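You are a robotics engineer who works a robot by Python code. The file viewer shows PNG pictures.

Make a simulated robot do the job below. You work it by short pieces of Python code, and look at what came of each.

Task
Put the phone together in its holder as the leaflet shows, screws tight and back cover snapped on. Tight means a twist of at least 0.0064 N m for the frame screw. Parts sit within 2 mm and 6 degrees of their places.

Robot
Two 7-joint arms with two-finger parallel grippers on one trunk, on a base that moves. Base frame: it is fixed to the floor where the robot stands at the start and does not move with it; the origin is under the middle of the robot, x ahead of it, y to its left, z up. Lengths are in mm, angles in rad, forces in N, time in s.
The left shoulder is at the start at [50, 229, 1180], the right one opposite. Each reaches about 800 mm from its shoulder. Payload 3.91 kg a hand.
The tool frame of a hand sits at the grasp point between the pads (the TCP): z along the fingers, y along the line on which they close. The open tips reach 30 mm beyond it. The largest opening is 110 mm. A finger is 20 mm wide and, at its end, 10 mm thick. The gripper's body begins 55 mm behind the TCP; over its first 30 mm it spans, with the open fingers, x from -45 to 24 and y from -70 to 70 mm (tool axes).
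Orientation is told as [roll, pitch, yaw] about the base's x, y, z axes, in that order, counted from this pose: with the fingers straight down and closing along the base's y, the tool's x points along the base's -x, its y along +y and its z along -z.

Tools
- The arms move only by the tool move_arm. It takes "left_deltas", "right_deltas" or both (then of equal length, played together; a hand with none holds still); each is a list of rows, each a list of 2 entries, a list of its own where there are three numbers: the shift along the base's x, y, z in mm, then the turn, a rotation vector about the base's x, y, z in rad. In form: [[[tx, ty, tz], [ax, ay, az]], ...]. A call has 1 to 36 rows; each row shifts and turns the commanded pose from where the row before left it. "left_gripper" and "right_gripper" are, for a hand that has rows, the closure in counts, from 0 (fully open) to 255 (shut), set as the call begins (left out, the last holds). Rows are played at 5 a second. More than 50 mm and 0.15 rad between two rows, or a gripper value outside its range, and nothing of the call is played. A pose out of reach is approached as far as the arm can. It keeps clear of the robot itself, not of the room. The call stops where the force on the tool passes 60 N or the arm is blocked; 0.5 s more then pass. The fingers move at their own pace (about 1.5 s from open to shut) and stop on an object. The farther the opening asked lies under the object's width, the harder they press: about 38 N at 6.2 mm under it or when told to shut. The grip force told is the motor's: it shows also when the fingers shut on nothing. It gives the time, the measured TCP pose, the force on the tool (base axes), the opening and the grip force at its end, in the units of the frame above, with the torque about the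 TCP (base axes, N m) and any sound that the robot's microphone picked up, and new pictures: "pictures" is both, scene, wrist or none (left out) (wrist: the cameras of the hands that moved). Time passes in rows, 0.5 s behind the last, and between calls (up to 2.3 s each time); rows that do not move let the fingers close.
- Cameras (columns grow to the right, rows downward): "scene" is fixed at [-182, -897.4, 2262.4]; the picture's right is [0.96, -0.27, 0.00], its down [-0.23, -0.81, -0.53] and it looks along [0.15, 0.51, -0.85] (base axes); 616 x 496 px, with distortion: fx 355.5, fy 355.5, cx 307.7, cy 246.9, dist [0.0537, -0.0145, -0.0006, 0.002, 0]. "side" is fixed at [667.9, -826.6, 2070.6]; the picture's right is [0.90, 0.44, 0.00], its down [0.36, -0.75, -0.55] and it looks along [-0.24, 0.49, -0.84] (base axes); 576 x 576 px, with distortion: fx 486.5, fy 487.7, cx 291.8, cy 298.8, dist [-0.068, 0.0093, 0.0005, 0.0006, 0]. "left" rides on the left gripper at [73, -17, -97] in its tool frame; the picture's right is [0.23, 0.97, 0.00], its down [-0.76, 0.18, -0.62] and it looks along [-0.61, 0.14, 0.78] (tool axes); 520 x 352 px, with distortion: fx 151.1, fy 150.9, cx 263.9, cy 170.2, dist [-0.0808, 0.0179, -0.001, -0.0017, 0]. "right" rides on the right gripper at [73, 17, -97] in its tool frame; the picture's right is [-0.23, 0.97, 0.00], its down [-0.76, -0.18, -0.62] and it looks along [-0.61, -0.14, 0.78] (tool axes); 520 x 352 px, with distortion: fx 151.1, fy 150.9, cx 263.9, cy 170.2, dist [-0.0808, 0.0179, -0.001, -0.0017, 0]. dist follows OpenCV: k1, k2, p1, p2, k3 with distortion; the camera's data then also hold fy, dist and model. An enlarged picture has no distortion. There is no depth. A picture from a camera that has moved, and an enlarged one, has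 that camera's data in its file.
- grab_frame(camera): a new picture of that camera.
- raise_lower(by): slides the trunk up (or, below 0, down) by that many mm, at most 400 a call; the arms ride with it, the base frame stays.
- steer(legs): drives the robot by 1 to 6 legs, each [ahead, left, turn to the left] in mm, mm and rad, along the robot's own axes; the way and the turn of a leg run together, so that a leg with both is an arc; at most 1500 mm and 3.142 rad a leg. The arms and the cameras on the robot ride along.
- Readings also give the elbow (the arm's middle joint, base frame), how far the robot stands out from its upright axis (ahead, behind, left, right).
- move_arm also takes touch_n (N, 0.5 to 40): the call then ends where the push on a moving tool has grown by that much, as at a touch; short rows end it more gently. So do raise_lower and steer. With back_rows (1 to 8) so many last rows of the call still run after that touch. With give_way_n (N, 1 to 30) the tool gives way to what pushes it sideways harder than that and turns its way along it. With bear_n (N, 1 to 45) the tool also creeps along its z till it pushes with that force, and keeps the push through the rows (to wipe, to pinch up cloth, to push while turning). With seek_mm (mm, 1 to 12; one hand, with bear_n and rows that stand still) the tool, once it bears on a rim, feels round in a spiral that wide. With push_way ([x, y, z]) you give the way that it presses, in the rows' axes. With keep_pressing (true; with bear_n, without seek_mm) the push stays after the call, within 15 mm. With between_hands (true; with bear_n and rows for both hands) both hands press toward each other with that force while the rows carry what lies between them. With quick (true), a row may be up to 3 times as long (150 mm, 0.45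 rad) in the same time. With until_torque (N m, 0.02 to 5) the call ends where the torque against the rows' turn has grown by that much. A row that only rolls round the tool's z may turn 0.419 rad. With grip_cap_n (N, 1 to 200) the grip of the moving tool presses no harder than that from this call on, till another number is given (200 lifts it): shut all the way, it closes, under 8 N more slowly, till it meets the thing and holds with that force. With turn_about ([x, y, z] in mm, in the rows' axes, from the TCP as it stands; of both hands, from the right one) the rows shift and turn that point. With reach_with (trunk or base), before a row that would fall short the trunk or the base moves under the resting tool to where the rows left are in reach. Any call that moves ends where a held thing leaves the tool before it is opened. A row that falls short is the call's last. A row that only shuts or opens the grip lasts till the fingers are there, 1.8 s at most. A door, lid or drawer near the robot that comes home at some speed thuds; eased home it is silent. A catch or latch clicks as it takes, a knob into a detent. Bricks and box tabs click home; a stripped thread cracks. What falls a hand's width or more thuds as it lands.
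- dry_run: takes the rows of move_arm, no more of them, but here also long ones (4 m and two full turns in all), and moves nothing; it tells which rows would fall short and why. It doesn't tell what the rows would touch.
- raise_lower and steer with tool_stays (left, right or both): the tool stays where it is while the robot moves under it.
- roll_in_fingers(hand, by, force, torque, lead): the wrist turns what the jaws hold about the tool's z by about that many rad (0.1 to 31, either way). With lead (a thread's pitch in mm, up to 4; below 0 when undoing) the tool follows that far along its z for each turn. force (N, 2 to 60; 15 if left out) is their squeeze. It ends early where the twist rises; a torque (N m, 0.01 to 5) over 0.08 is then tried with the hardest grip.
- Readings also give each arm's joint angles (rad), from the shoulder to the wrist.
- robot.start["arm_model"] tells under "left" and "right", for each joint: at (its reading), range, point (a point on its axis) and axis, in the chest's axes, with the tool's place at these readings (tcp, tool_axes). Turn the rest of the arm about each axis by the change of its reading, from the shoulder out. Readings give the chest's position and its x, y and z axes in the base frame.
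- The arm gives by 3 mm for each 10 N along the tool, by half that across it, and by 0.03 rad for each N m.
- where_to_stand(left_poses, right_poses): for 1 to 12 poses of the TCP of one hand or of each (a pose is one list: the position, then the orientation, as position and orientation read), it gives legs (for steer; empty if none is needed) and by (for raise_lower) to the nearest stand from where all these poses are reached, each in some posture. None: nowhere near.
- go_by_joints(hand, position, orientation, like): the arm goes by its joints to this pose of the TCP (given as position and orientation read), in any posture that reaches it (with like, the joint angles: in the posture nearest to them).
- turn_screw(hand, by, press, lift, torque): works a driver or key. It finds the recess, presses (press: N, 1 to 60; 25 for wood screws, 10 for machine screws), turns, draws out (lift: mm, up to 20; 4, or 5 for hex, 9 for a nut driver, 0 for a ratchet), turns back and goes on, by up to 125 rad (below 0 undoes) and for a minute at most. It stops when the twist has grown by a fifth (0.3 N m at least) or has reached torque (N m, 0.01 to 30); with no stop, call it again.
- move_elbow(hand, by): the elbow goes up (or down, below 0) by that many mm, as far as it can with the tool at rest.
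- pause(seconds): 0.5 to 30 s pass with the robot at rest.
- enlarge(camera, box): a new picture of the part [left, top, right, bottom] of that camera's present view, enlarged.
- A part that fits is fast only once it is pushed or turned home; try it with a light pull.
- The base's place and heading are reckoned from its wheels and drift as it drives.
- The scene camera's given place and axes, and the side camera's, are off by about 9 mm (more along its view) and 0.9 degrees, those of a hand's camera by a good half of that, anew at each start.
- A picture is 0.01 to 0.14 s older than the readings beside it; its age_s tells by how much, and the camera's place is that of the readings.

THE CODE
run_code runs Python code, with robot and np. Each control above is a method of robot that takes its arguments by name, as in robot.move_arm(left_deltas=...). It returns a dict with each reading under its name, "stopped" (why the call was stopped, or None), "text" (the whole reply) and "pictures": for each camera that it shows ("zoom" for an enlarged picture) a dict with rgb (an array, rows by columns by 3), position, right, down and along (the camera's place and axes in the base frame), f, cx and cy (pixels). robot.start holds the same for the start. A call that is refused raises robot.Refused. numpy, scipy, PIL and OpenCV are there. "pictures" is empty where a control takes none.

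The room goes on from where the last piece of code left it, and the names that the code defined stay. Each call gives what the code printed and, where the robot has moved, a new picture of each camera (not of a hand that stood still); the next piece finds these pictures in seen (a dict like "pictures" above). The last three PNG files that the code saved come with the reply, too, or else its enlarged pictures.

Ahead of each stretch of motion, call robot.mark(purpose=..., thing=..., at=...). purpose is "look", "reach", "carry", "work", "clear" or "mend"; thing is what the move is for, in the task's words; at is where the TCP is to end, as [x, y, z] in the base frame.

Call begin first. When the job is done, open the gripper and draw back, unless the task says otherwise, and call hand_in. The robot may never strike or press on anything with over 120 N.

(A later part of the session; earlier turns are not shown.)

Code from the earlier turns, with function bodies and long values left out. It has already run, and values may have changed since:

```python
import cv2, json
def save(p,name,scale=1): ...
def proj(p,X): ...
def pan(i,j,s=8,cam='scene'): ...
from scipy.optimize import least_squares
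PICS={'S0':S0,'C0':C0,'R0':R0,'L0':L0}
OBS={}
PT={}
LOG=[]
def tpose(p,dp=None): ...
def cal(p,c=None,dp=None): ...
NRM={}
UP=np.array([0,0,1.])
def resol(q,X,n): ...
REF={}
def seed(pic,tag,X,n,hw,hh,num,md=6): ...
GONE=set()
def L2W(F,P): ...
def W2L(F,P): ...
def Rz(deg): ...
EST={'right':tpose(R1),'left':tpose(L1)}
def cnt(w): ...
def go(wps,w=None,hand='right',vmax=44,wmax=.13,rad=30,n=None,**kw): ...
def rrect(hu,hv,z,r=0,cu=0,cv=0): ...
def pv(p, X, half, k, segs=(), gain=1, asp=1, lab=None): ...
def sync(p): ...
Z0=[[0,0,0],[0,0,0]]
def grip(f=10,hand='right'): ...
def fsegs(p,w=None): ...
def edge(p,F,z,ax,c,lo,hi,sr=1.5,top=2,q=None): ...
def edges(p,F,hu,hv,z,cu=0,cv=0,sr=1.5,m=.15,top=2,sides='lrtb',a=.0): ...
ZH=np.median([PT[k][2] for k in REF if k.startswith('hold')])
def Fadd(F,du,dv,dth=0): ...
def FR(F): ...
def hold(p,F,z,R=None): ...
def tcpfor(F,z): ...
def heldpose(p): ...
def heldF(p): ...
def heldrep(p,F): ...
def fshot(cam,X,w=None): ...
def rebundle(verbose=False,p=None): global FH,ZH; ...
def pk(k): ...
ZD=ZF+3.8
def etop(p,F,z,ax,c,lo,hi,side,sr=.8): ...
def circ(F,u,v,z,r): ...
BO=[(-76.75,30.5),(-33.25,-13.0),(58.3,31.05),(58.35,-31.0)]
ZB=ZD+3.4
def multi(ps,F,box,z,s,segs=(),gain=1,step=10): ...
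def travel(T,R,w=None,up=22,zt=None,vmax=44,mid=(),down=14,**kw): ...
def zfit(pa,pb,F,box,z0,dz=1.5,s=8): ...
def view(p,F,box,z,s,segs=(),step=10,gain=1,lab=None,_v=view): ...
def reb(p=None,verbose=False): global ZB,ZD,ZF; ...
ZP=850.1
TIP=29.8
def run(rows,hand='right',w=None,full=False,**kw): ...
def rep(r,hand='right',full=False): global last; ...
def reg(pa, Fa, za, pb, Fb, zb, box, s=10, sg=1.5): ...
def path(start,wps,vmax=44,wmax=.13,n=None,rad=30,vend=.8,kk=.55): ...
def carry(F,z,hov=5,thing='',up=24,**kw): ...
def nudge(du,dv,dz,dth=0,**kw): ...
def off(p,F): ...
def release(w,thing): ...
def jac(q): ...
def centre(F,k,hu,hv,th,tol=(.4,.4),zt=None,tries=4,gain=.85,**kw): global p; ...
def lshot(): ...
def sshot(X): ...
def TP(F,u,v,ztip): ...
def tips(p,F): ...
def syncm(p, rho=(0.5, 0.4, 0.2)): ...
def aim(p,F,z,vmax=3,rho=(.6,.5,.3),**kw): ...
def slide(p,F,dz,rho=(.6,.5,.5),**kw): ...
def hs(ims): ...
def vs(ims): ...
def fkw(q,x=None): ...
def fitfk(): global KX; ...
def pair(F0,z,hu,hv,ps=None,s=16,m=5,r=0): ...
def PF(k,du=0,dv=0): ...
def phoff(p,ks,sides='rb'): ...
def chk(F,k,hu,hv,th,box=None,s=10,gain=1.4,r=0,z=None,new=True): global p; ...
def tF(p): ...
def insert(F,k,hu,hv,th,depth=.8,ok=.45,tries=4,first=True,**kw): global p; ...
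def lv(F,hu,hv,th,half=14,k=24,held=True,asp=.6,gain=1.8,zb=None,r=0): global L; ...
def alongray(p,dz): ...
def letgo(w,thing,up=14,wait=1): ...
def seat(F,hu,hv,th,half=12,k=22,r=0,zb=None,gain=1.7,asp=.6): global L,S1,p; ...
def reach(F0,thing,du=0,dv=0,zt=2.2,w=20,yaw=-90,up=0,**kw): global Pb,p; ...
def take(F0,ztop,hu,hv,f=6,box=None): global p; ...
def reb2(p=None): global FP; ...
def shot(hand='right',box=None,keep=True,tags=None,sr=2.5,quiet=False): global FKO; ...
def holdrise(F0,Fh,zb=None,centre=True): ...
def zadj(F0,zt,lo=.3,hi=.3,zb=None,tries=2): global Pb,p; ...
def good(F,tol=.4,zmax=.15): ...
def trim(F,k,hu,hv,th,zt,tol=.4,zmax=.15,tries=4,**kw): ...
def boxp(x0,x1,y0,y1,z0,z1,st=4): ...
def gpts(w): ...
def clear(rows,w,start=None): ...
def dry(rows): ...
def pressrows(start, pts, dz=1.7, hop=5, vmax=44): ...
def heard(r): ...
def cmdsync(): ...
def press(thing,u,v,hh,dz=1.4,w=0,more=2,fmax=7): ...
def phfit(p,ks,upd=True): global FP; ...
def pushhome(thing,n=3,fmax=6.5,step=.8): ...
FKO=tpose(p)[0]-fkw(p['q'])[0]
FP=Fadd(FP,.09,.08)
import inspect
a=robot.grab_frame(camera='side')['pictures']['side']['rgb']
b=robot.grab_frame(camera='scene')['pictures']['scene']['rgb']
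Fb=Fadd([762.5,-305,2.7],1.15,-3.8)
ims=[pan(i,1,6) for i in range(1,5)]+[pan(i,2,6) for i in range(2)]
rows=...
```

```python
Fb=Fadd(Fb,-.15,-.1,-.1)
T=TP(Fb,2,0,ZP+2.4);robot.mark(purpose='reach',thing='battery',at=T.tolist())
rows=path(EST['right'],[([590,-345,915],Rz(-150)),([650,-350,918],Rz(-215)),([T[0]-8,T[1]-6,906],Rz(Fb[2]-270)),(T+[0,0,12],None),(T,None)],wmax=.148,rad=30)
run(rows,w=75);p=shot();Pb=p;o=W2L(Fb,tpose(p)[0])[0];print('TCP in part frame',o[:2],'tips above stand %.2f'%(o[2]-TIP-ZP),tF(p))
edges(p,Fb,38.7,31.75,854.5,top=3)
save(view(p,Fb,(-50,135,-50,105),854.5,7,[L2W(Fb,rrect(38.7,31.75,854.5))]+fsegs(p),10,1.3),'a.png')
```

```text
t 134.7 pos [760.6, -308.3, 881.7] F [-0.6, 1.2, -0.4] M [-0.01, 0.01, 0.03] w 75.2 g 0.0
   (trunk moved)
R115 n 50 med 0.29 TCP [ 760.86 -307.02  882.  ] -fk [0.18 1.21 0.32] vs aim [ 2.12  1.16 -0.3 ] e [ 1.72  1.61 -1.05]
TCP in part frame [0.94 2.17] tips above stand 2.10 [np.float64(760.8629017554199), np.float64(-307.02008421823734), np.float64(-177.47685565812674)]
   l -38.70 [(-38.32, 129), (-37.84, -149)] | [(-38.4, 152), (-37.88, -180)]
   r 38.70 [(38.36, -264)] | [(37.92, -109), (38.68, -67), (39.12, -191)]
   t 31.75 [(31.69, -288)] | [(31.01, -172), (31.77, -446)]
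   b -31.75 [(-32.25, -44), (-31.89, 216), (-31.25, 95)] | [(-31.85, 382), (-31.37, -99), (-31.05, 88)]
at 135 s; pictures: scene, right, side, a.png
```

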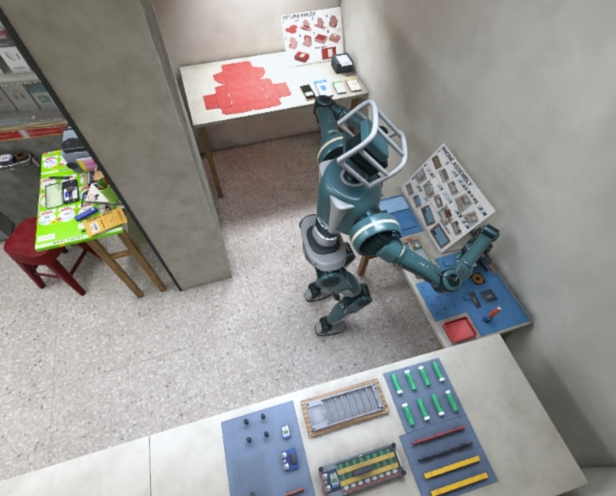

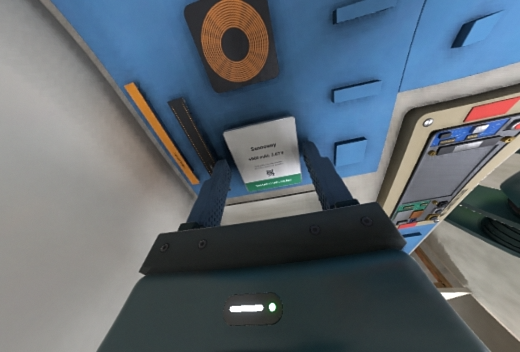

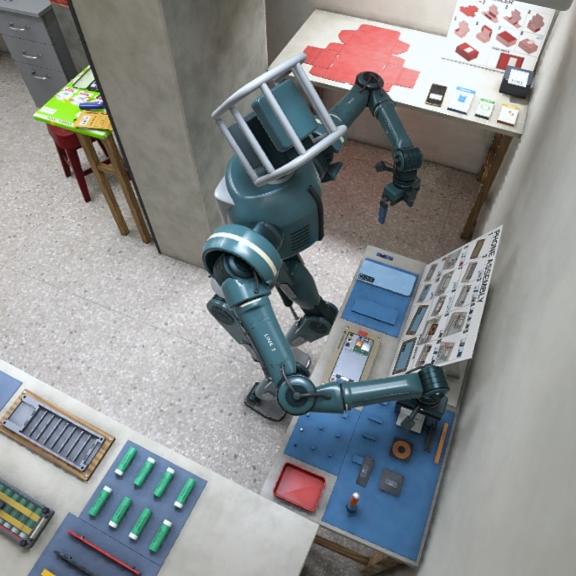

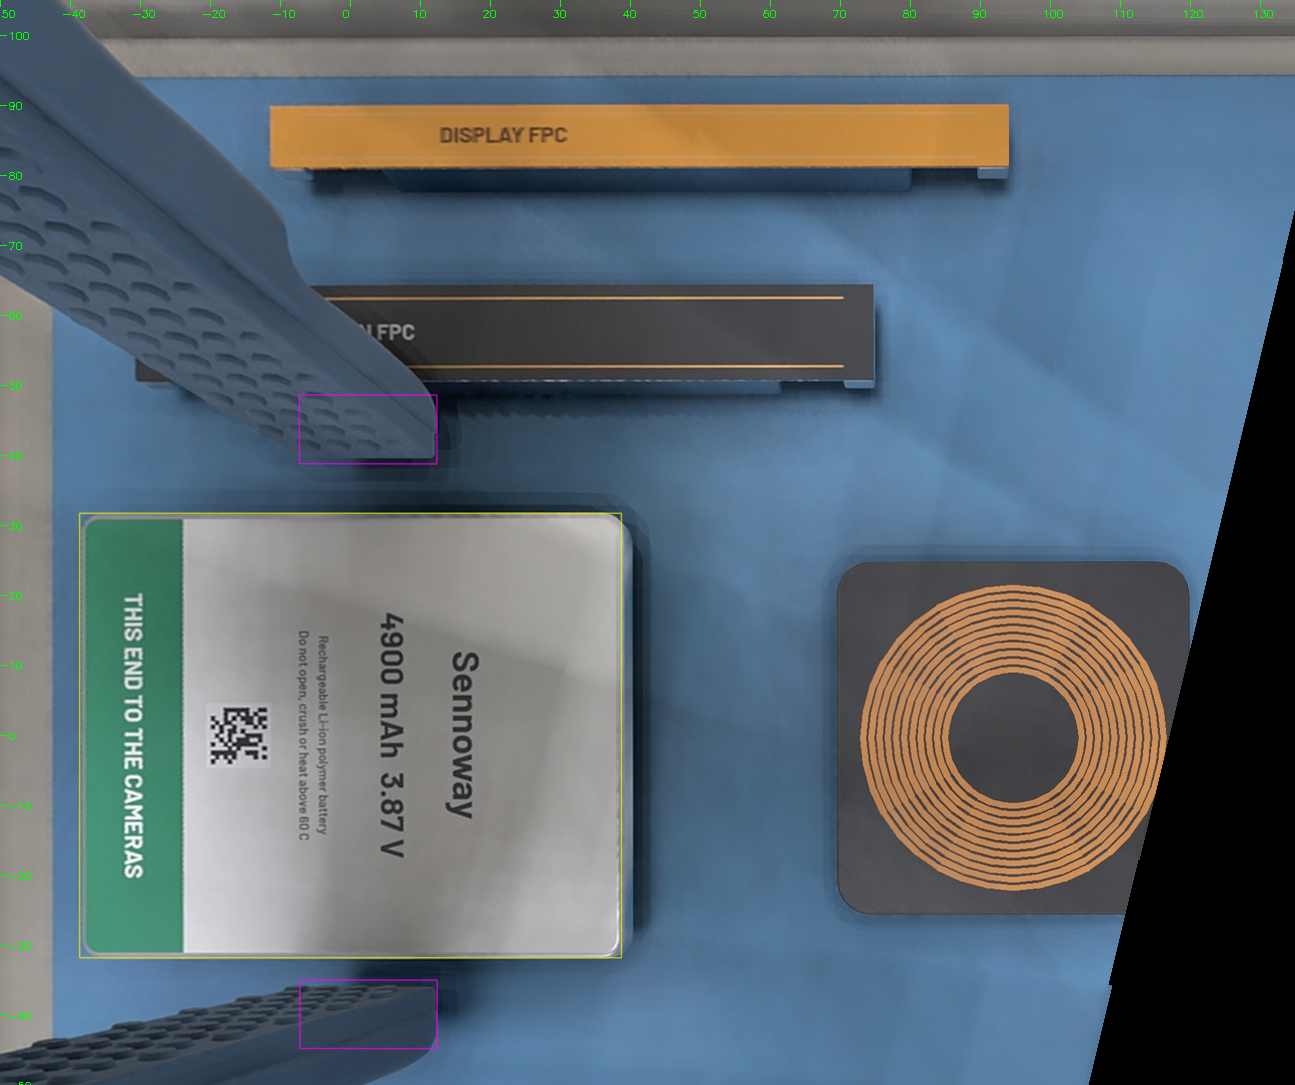

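```python
GONE.add('bat')
Pb=p;sync(p);grip(8);p=shot()
o=W2L(Fb,tpose(p)[0])[0]
Fh=reg(Pb,Fb,854.5,p,Fadd(Fb,0,o[1]),854.5,(-30,36,-24,24),s=8,sg=2)
print('TCP in part frame',W2L(Fh,tpose(p)[0])[0],'yaw diff %.2f'%(((tF(p)[2]-Fh[2])+45)%90-45),'moved',W2L(Fb,[Fh[0],Fh[1],0]))
edges(p,Fh,38.7,31.75,854.5,top=3)
print('z',zfit(Pb,PICS['R93'],Fb,(-20,25,-20,20),854.5),zfit(Pb,PICS['S0'],Fb,(-20,25,-20,20),854.5))
save(view(p,Fh,(-50,50,-45,45),854.5,10,[L2W(Fh,rrect(38.7,31.75,854.5))]+fsegs(p),10,1.3),'a.png')
```

```text
t 135.9 pos [760.5, -308.3, 881.6] F [-0.14, -0.12, 0.04] M [0.0, 0.03, 0.02] w 63.7 g 4.9
R116 n 20 med 0.22 TCP [ 760.94 -307.1   881.8 ] -fk [ 0.22 -0.13 -0.07] vs aim [ 0.07 -0.08 -0.2 ] e [ 1.8   1.53 -1.25]
reg [ 0.13 -0.06 -0.09] ncc 0.99
TCP in part frame [  0.9    0.07 881.8 ] yaw diff 0.03 moved [[0.13 2.18 0.  ]]
   l -38.70 [(-38.32, 128), (-37.8, -145)] | [(-38.4, 144), (-37.84, -174)]
   r 38.70 [(37.88, -47), (38.32, -226), (40.0, 51)] | [(37.88, -93), (38.64, -73), (39.08, -211)]
   t 31.75 [(30.97, -72), (31.65, -196)] | [(31.01, -126), (31.73, -422)]
   b -31.75 [(-31.93, 189), (-31.21, 90)] | [(-31.85, 307), (-31.33, -112), (-31.01, 91)]
z (np.float64(854.3), np.float64(0.99)) (np.float64(854.6), np.float64(0.95))
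at 136 s; pictures: scene, right, side, a.png
```

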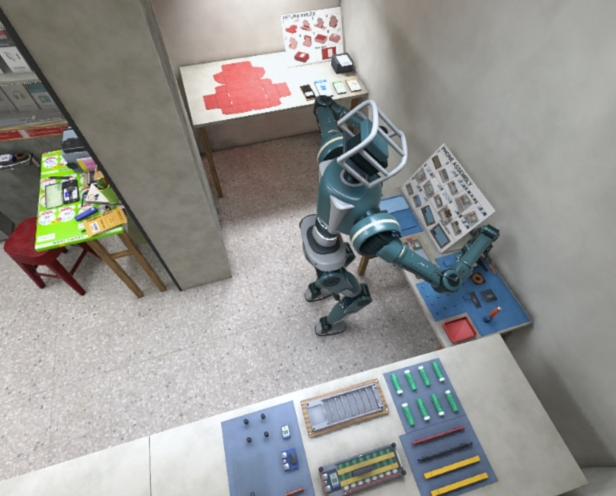

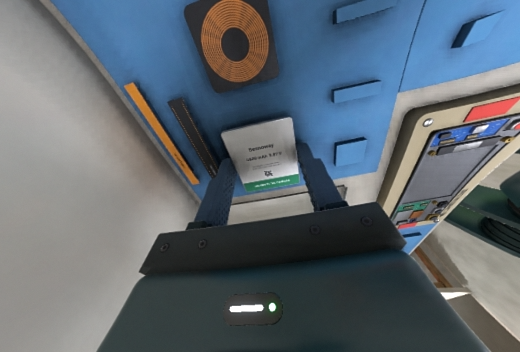

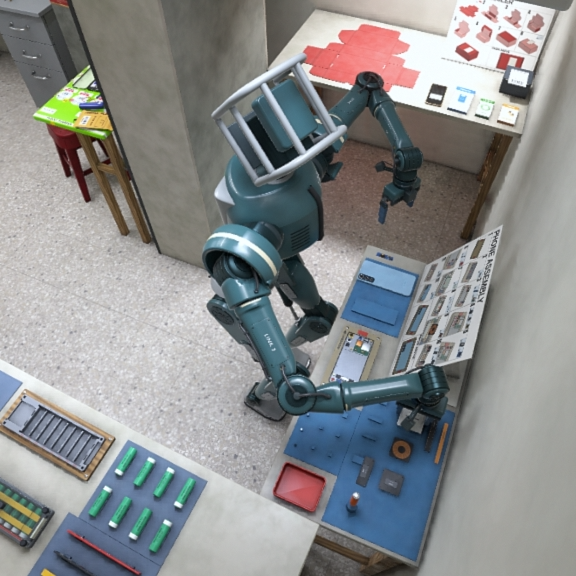

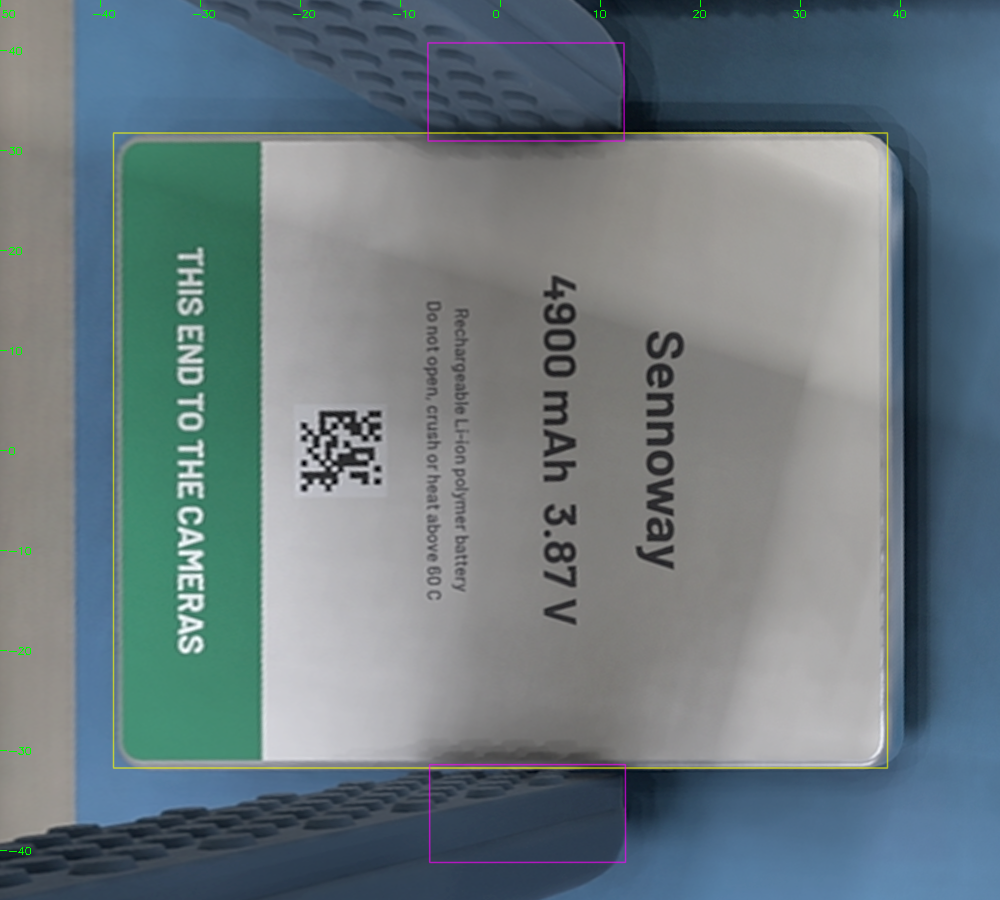

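```python
hold(p,Fadd(Fh,.03,0),ZP);sync(p);Pg=p;Fg=Fh
F=PF('bat');T,R=tcpfor(F,ZD+5);T0=EST['right'][0]
rows=path(EST['right'],[(T0+[0,0,22],None),([600,-300,T0[2]+26],R),([T[0],T[1],T[2]+10],None),(T,None)],rad=25,vmax=40);clear(rows,64)
robot.mark(purpose='carry',thing='battery',at=tcpfor(F,ZD-1.5)[0].tolist());run(rows)
chk(F,'bat',38.7,31.75,4.4,box=(-60,75,-45,45),s=9)
Fx,zx=heldF(p);reg(Pg,Fg,854.5,p,Fx,zx+4.4,(-30,36,-24,24),s=8,sg=2)
```

```text
12 rows; clearance {'leaflet': (17.8, 0), 'wall': (58.1, 0), 'driver': (155.6, 0), 'table': (10.7, 0)}
t 138.8 pos [557.4, -245.4, 895.7] F [0.3, 0.7, -1.4] M [0.01, 0.03, -0.01] w 63.7 g 5.1
R117 n 4 med 0.31 TCP [ 558.74 -245.41  896.45] -fk [-0.5  -0.68 -0.62] vs aim [-1.52 -0.8   1.78] e [0.27 0.73 0.53]
held part in target frame [  0.72  -1.57 864.76] turn about u,v,z [-0.01  0.    0.39]
   part bottom 6.78, tips 8.68 above deck
reg [-0.04 -0.01  0.  ] ncc 0.99
at 139 s; pictures: scene, right, side, a.png
```

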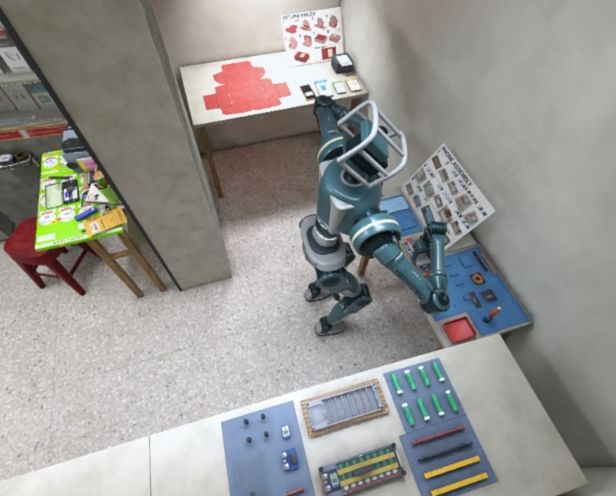

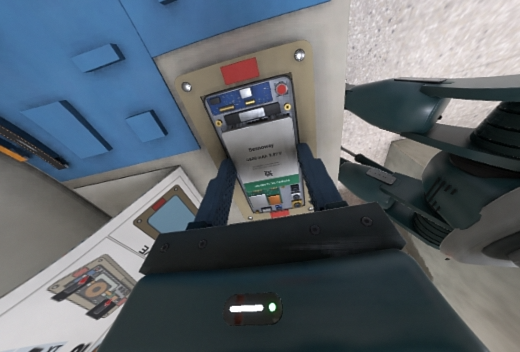

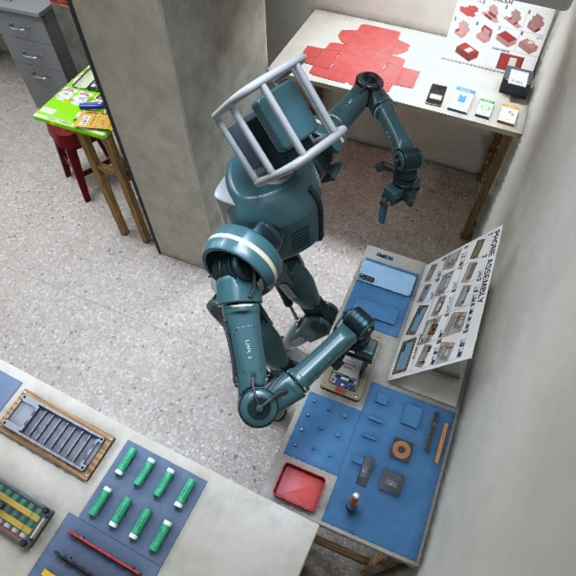

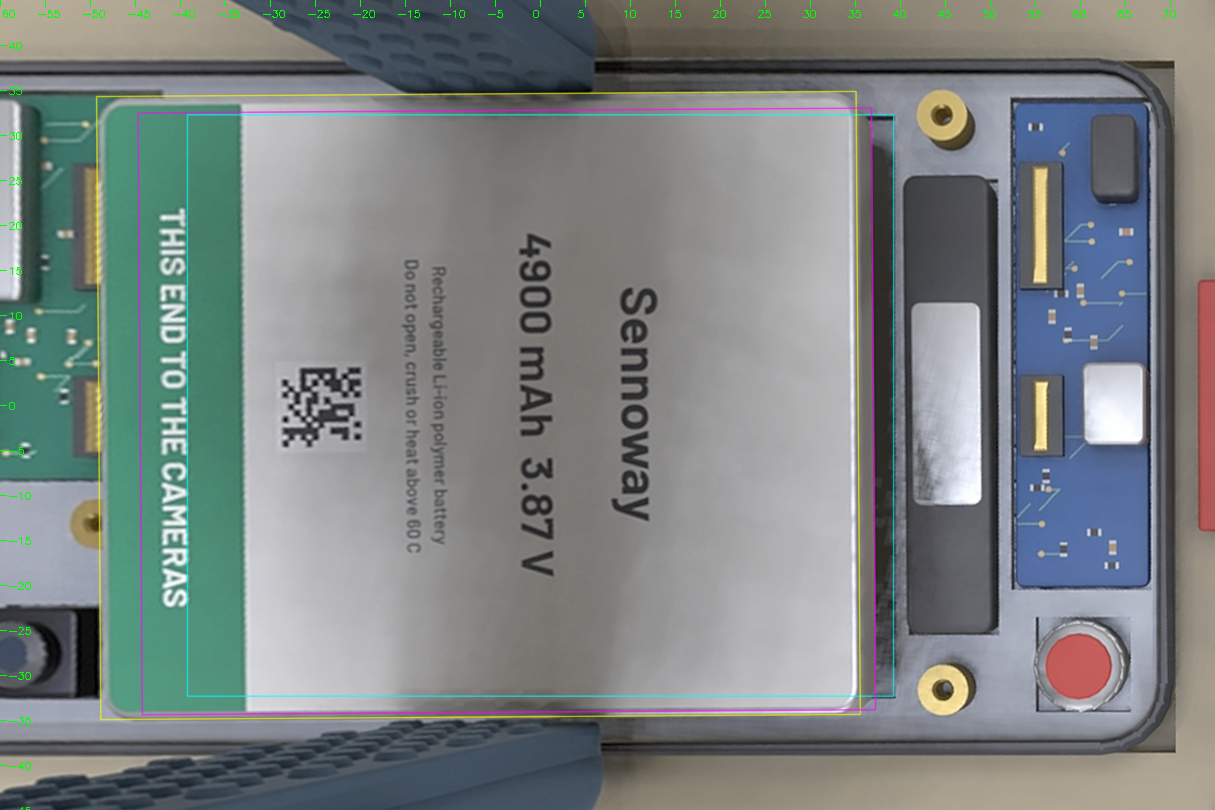

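```python
from collections import Counter
print(Counter(k.split('_')[0] for k in REF));print([k for (k,n) in OBS if n=='R117'])
bs=[circ(FP,u,v,ZB,2.6) for u,v in BO]
save(vs([view(PICS[n],FP,(-105,105,-55,55),ZD,5,bs,10,1.3,n) for n in('R113','R117')]),'a.png')
```

```text
Counter({'leaf': 152, 'hold': 32, 'bat': 30, 'mb': 20, 'fr': 18, 'pcb': 14, 'main': 12, 'sb': 10, 'coil': 10, 'spk': 6, 'ped': 6, 'mat': 6, 'cov': 5, 'fpc': 2, 'dfpc': 2})
['leaf_52', 'leaf_115', 'hold_14', 'hold_15']
at 139 s; pictures: a.png
```

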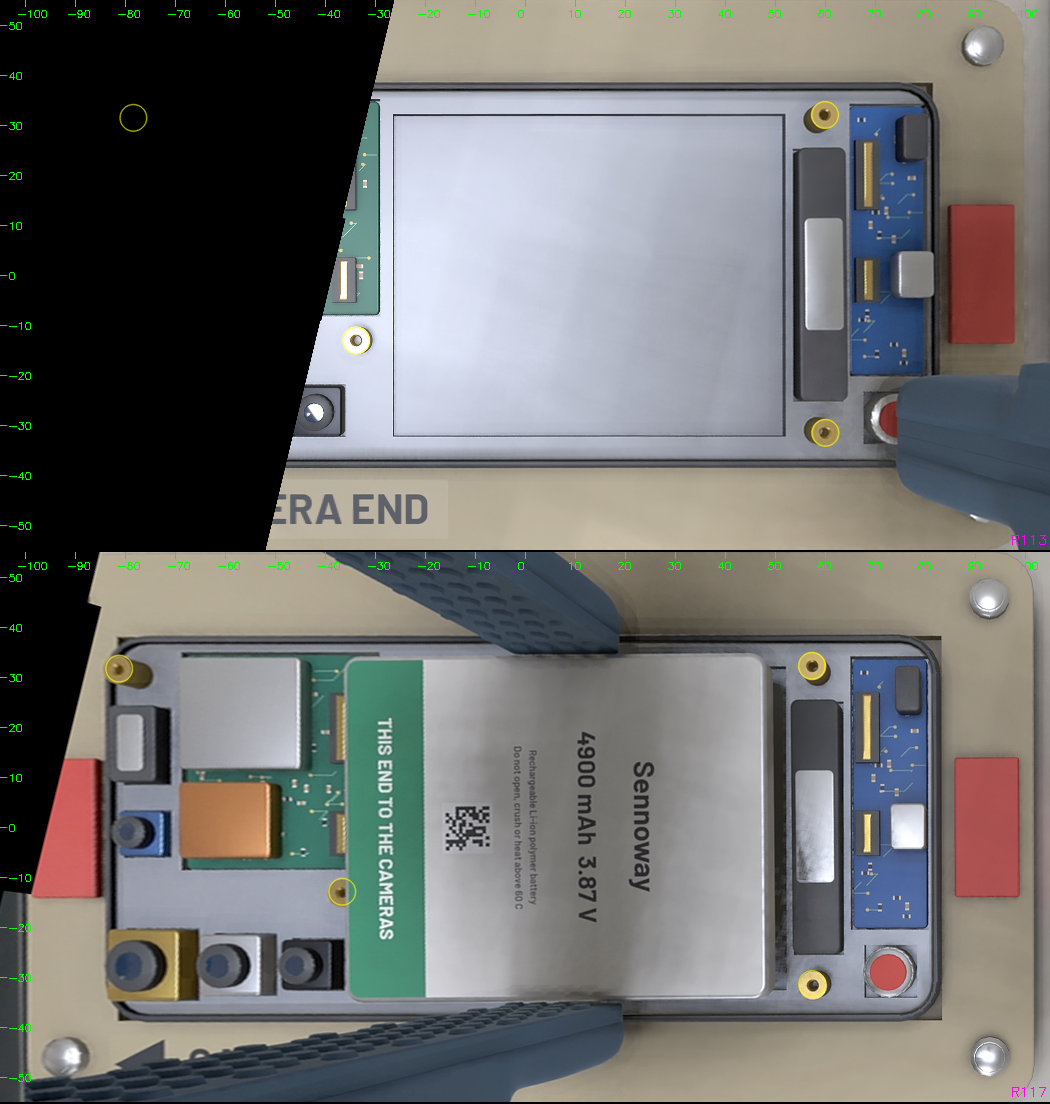

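```python
print('pcb z',zfit(PICS['R113'],p,FP,(72,79,5,21),ZD-.5,1.5,16),zfit(PICS['R113'],p,FP,(67,79,-19,-7),ZD-.5,1.5,16),ZD)
print('sockets',zfit(PICS['R113'],p,FP,(65.5,71.5,12,28),ZD+.5,1.5,16),zfit(PICS['R113'],p,FP,(65.5,71.5,-6,4),ZD+.5,1.5,16))
phfit(p,('sb','mot','spk'),False)
def boss(p,i,z=None,F=None,r=2.6):
    # centre of a boss from the ring of its top face
    z=ZB if z is None else z;F=F or FP;u,v=BO[i];s=25;im=view(p,F,(u-5,u+5,v-5,v+5),z,s,step=1e6).astype(np.float32)
    g=cv2.GaussianBlur(im,(0,0),2);t=np.linspace(0,2*np.pi,72,endpoint=False)
    def smp(x,y,rr): return cv2.remap(g,((5+x+rr*np.cos(t))*s).astype(np.float32)[None],((5-y-rr*np.sin(t))*s).astype(np.float32)[None],cv2.INTER_LINEAR)[0]
    def f(x): return -np.mean(np.sqrt(np.linalg.norm(smp(*x,r-.2)-smp(*x,r+.2),axis=1)))
    from scipy.optimize import minimize
    x0=min(((f((a,b)),(a,b)) for a in np.arange(-1.2,1.3,.2) for b in np.arange(-1.2,1.3,.2)))[1]
    x=minimize(f,x0,method='Nelder-Mead',options=dict(initial_simplex=np.vstack([x0,np.array(x0)+np.eye(2)*.1]))).x
    return x,-f(x),cv2.circle(im.astype(np.uint8),(int((5+x[0])*s*16),int((5-x[1])*s*16)),int(r*s*16),(255,0,255),1,cv2.LINE_AA,4)
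rows_=[]
for n in('R113','R117'):
    ims=[]
    for i in range(4):
        if n=='R113' and i==0: continue
        x,sc,im=boss(PICS[n],i);print(n,i,x,round(sc,1));ims.append(im)
    rows_.append(hs(ims))
save(vs(rows_),'a.png')
```

```text
pcb z (np.float64(857.18), np.float64(0.86)) (np.float64(857.18), np.float64(0.73)) 857.9783755877411
sockets (np.float64(858.08), np.float64(0.46)) (np.float64(858.08), np.float64(0.45))
frame moved [ 0.24 -0.28  0.03] n 12 med 0.06
frame in holder [ 0.48 -0.39] -0.02
R113 1 [0.03 0.06] 10.7
R113 2 [-0.13 -0.  ] 8.9
R113 3 [-0.11  0.06] 8.1
R117 0 [-0.31 -0.22] 8.1
R117 1 [-0.3  -0.29] 6.0
R117 2 [ 0.13 -0.11] 10.0
R117 3 [ 0.2  -0.28] 12.2
at 139 s; pictures: a.png
```

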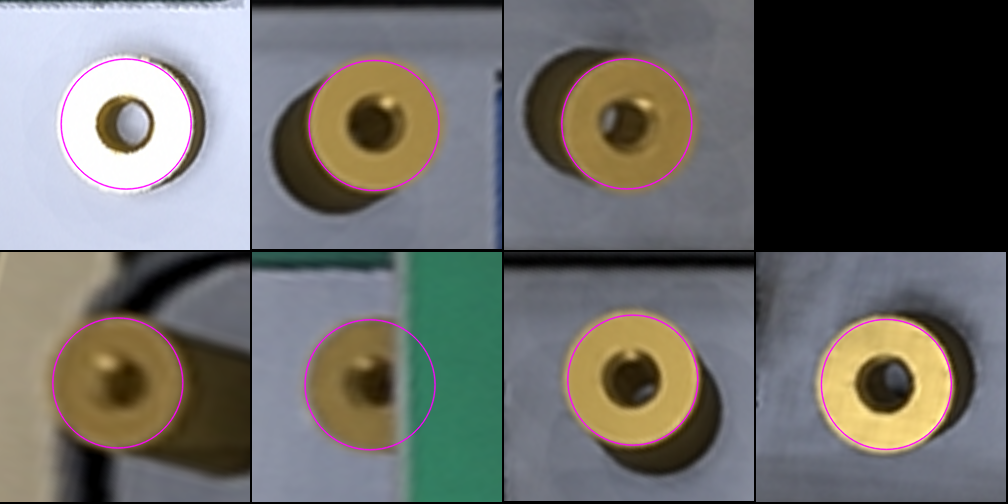

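```python
def phloc(p,ids=(0,1,2,3),sg=.5,extra=()):
    X=[];uv=[]
    for i in ids:
        x,sc,im=boss(p,i,r=2.68);u,v=BO[i];X.append(L2W(FP,[u,v,ZB])[0]);uv.append(proj(cal(p),L2W(FP,[u+x[0],v+x[1],ZB]))[0])
    X=np.array(X);uv=np.array(uv);d0=p['dp'].copy()
    def f(d): return np.r_[((proj(cal(p,None,d),X)-uv)/.4).ravel(),(d-d0)/np.array([sg,sg,sg,.0006,.0006,.0009])]
    p['dp']=least_squares(f,d0,x_scale=[1,1,1,.005,.005,.005]).x;print('phloc',p['dp'][:3]-d0[:3],np.degrees(p['dp'][3:]-d0[3:]),'res px',np.linalg.norm(proj(cal(p),X)-uv,axis=1))
phloc(p,(0,2,3));phfit(p,('sb','mot','spk'),False)
print('pcb z',zfit(PICS['R113'],p,FP,(72,79,5,21),ZD-.5,1.5,16),zfit(PICS['R113'],p,FP,(67,79,-19,-7),ZD-.5,1.5,16),ZD)
heldrep(p,F);print(off(p,F)[2]-ZD, tpose(p)[0]-fkw(p['q'])[0],FKO)
```

```text
phloc [ 0.26  0.26 -0.4 ] [ 0.    0.   -0.04] res px [0.15 0.14 0.13]
frame moved [ 0.11  0.03 -0.05] n 12 med 0.05
frame in holder [ 0.48 -0.39] -0.02
pcb z (np.float64(857.48), np.float64(0.96)) (np.float64(857.48), np.float64(0.97)) 857.9783755877411
held part in target frame [  0.47  -1.3  864.36] turn about u,v,z [-0.01  0.    0.35]
6.377956560610187 [ 0.35 -0.02  1.01] [0.59 0.4  2.02]
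at 139 s; pictures: none, as the robot has not moved
```

```python
ZPCB=ZD-.5
seed(p['name'],'ph',L2W(FP,[75,13,ZPCB])[0],UP,3.2,9,5,3);seed(p['name'],'ph',L2W(FP,[72.5,-13,ZPCB])[0],UP,5,5,6,3);seed(p['name'],'ph',L2W(FP,[-44.5,2,ZPCB])[0],UP,3,8,5,3)
def addlm(p,tag,X):
    k='%s_%d'%(tag,sum(1 for k in REF if k.startswith(tag+'_')));PT[k]=np.array(X);NRM[k]=UP;REF[k]=p['name'];OBS[(k,p['name'])]=proj(cal(p),X)[0]
for i in(0,2,3): addlm(p,'ph',L2W(FP,[*BO[i],ZB])[0])
for u,v in((86,13.5),(86,-13.5),(98.5,13.5),(98.5,-13.5)): addlm(p,'ph',L2W(FP,[u,v,ZH+.1])[0])
src=inspect.getsource(shot).replace("if sum((k,pp) in OBS for pp in PICS)>1}","if k[:2]=='ph' or sum((k,pp) in OBS for pp in PICS)>1}");SRC_shot=src;exec(src)
FKO=tpose(p)[0]-fkw(p['q'])[0]
aim(p,F,ZD-.7,rho=(.9,.9,.7));chk(F,'bat',38.7,31.75,4.4,box=(-60,75,-45,45),s=9)
```

```text
t 139.7 pos [561.1, -245.4, 888.8] F [0.7, -0.8, 2.3] M [0.02, -0.11, -0.04] w 63.7 g 5.6
R118 n 19 med 0.18 TCP [ 561.65 -244.63  889.79] -fk [ 0.07 -0.14  0.49] vs aim [ 1.39 -0.02  0.82] e [1.83 0.92 0.68]
held part in target frame [  0.08   1.42 858.09] turn about u,v,z [ 0.05  0.   -0.15]
   part bottom 0.12, tips 2.01 above deck
at 140 s; pictures: scene, right, side, a.png
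```

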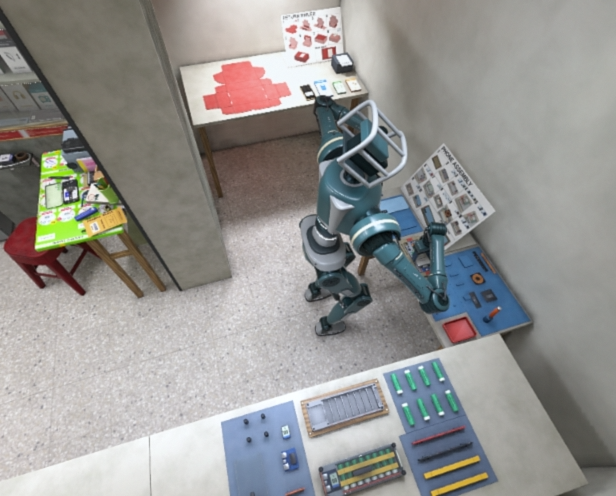

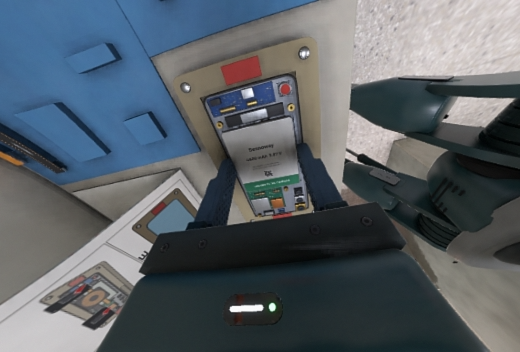

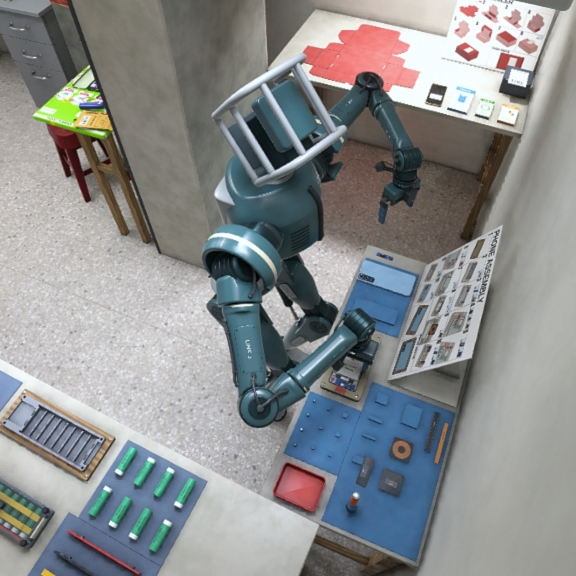

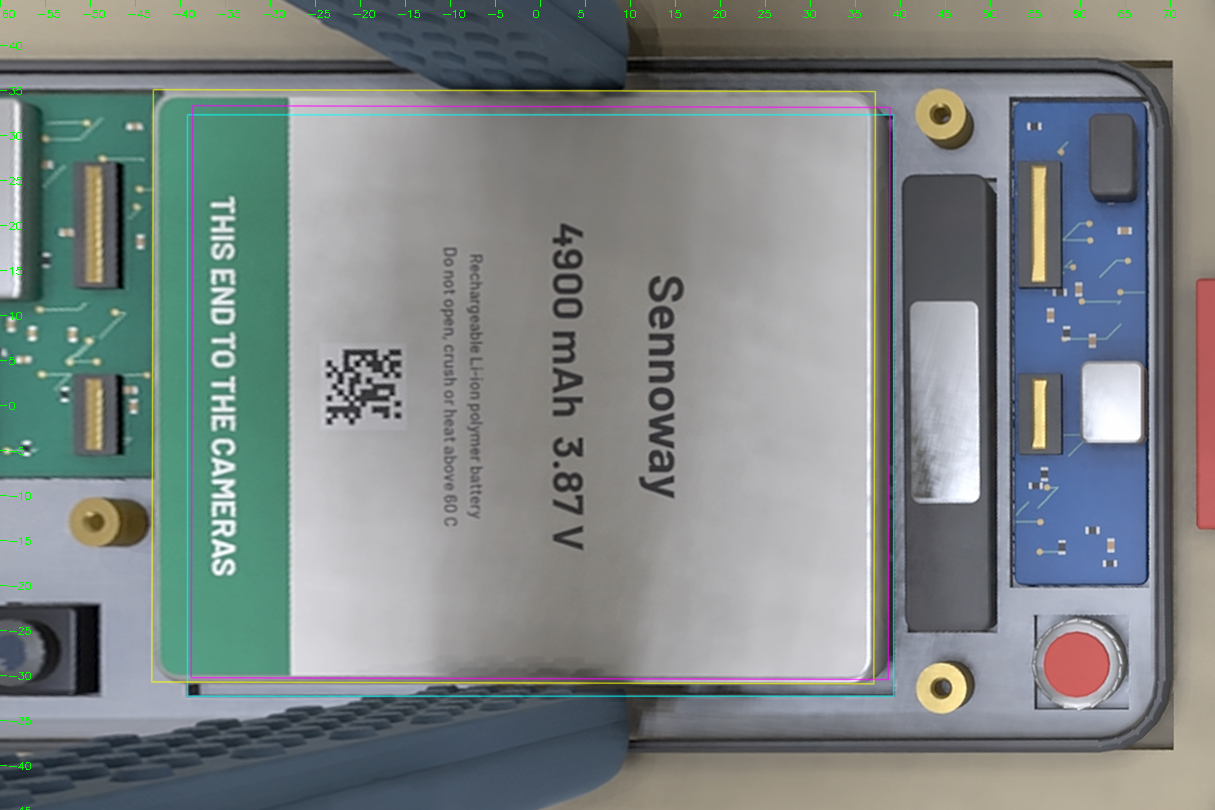

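```python
EM=np.array([1.3,1.05,-.3])
d=FR(F)@[-.05,-1.2,0]
run([[(d*.6+[0,0,.35]).tolist(),[0,0,0]],[(d*.4+[0,0,0]).tolist(),[0,0,0]],[[0,0,-.5],[0,0,0]],Z0]);chk(F,'bat',38.7,31.75,4.4,box=(-60,75,-45,45),s=9)
```

```text
t 140.6 pos [560.2, -245.1, 889.2] F [2.9, -0.5, -0.7] M [-0.03, 0.02, -0.04] w 63.8 g 5.6
    ['heard: snap, snap']
R119 n 20 med 0.37 TCP [ 560.14 -244.71  888.54] -fk [-0.11 -0.56 -0.46] vs aim [ 1.08 -0.08 -0.29] e [ 1.51  0.85 -0.42]
held part in target frame [  0.11  -0.11 856.84] turn about u,v,z [ 0.02 -0.04 -0.22]
   part bottom -1.14, tips 0.76 above deck
at 141 s; pictures: scene, side, a.png
```

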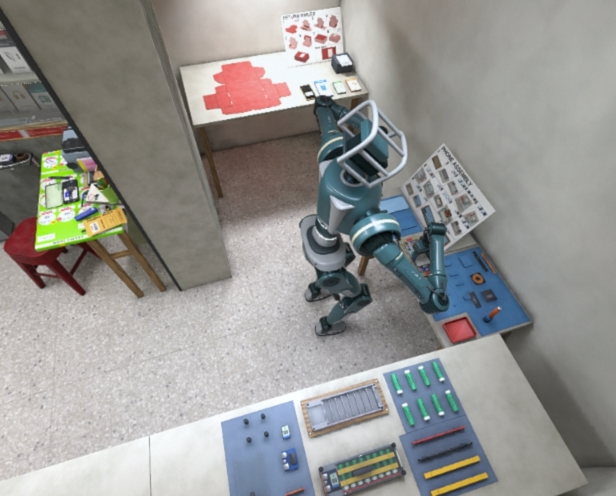

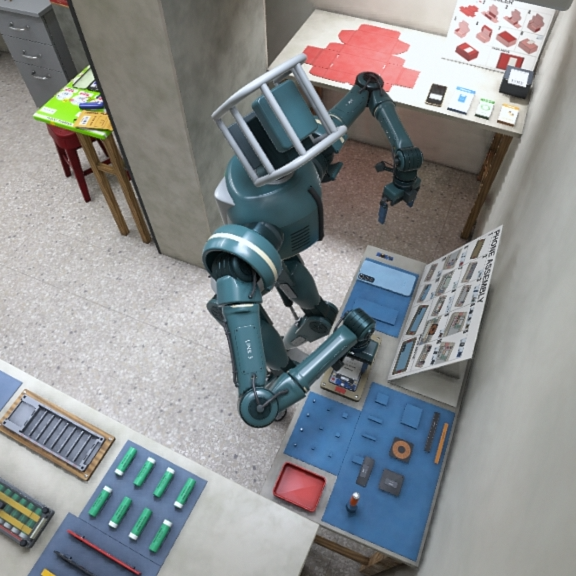

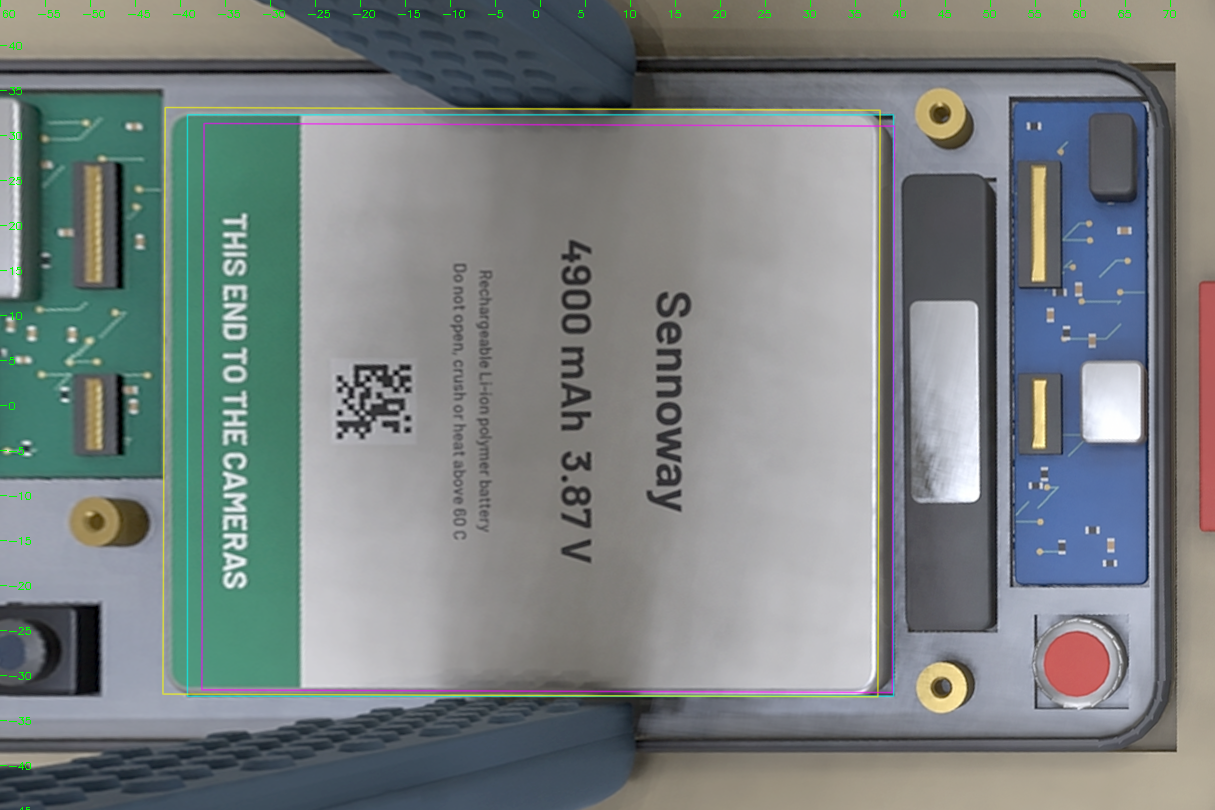

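```python
print([(l['time_s'],heard(l)) for l in LOG if 'text' in l and heard(l)])
A=PICS['R115'];S0=PICS['S0']
Fo=Fadd(Fb,41,87.5);Fk=Fadd(Fb,21.5,59.5)
print('orange text z',zfit(A,S0,Fo,(-35,-5,-3,3),851.5,2.5,12),'black',zfit(A,S0,Fk,(-15,-10,-3,3),851.5,2.5,12),zfit(A,S0,Fk,(-10,50,-6,6),851.5,2.5,12))
for z in(850.5,):
    for F_,hv in((Fo,4.5),(Fk,7)):
        for q_ in(A,S0): edges(q_,F_,54.5,hv,z,sr=2.2,top=2)
        print()
save(vs([view(q_,F_,(-62,62,-13,11),850.5,12,[L2W(F_,rrect(54.5,hv,850.5))],5,1.4) for F_,hv in((Fo,4.5),(Fk,7)) for q_ in(A,S0)]),'a.png')
```

```text
[(89.2, ['heard: snap']), (95.8, ['heard: snap']), (97.9, ['heard: snap']), (99.2, ['heard: snap']), (100.5, ['heard: snap']), (102.0, ['heard: snap']), (103.3, ['heard: snap']), (114.2, ['heard: snap']), (128.1, ['heard: snap']), (140.6, ['heard: snap, snap'])]
orange text z (np.float64(850.5), np.float64(0.73)) black (np.float64(850.7), np.float64(0.82)) (np.float64(850.5), np.float64(0.81))
   l -54.50 [(-55.54, 198)] | [(-55.58, 273)]
   r 54.50 [(53.38, -523)] | [(53.38, -554)]
   t 4.50 [(2.66, 98), (6.02, -302)] | [(6.06, -363)]
   b -4.50 [(-3.1, 293)] | [(-3.02, 327)]
   l -54.50 [(-55.62, 111)] | [(-55.66, 172), (-54.98, -59)]
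   r 54.50 [(53.46, -165)] | [(53.5, -214)]
   t 4.50 [(2.7, 49), (6.06, -241)] | [(6.1, -243)]
   b -4.50 [(-3.1, 209)] | [(-3.02, 207)]

   l -54.50 [(-55.98, -102)] | [(-54.54, 18), (-53.94, -16)]
   r 54.50 [(52.9, 259), (53.18, -356)] | [(52.9, 274), (53.14, -238)]
   t 7.00 [(5.28, 253), (5.64, -257)] | [(5.36, 662), (5.72, -662)]
   b -7.00 [(-6.88, 47), (-6.56, -48)] | [(-6.8, 252), (-6.52, -223)]
   l -54.50 [(-55.98, -92)] | [(-55.98, -81)]
   r 54.50 [(52.7, -20), (53.82, -66)] | [(53.82, -88), (54.78, 25)]
   t 7.00 [(5.12, 205), (5.8, -205)] | [(5.2, 204), (5.88, -205)]
   b -7.00 [(-6.64, -42), (-4.96, 197)] | [(-4.88, 203)]
at 141 s; pictures: a.png
```

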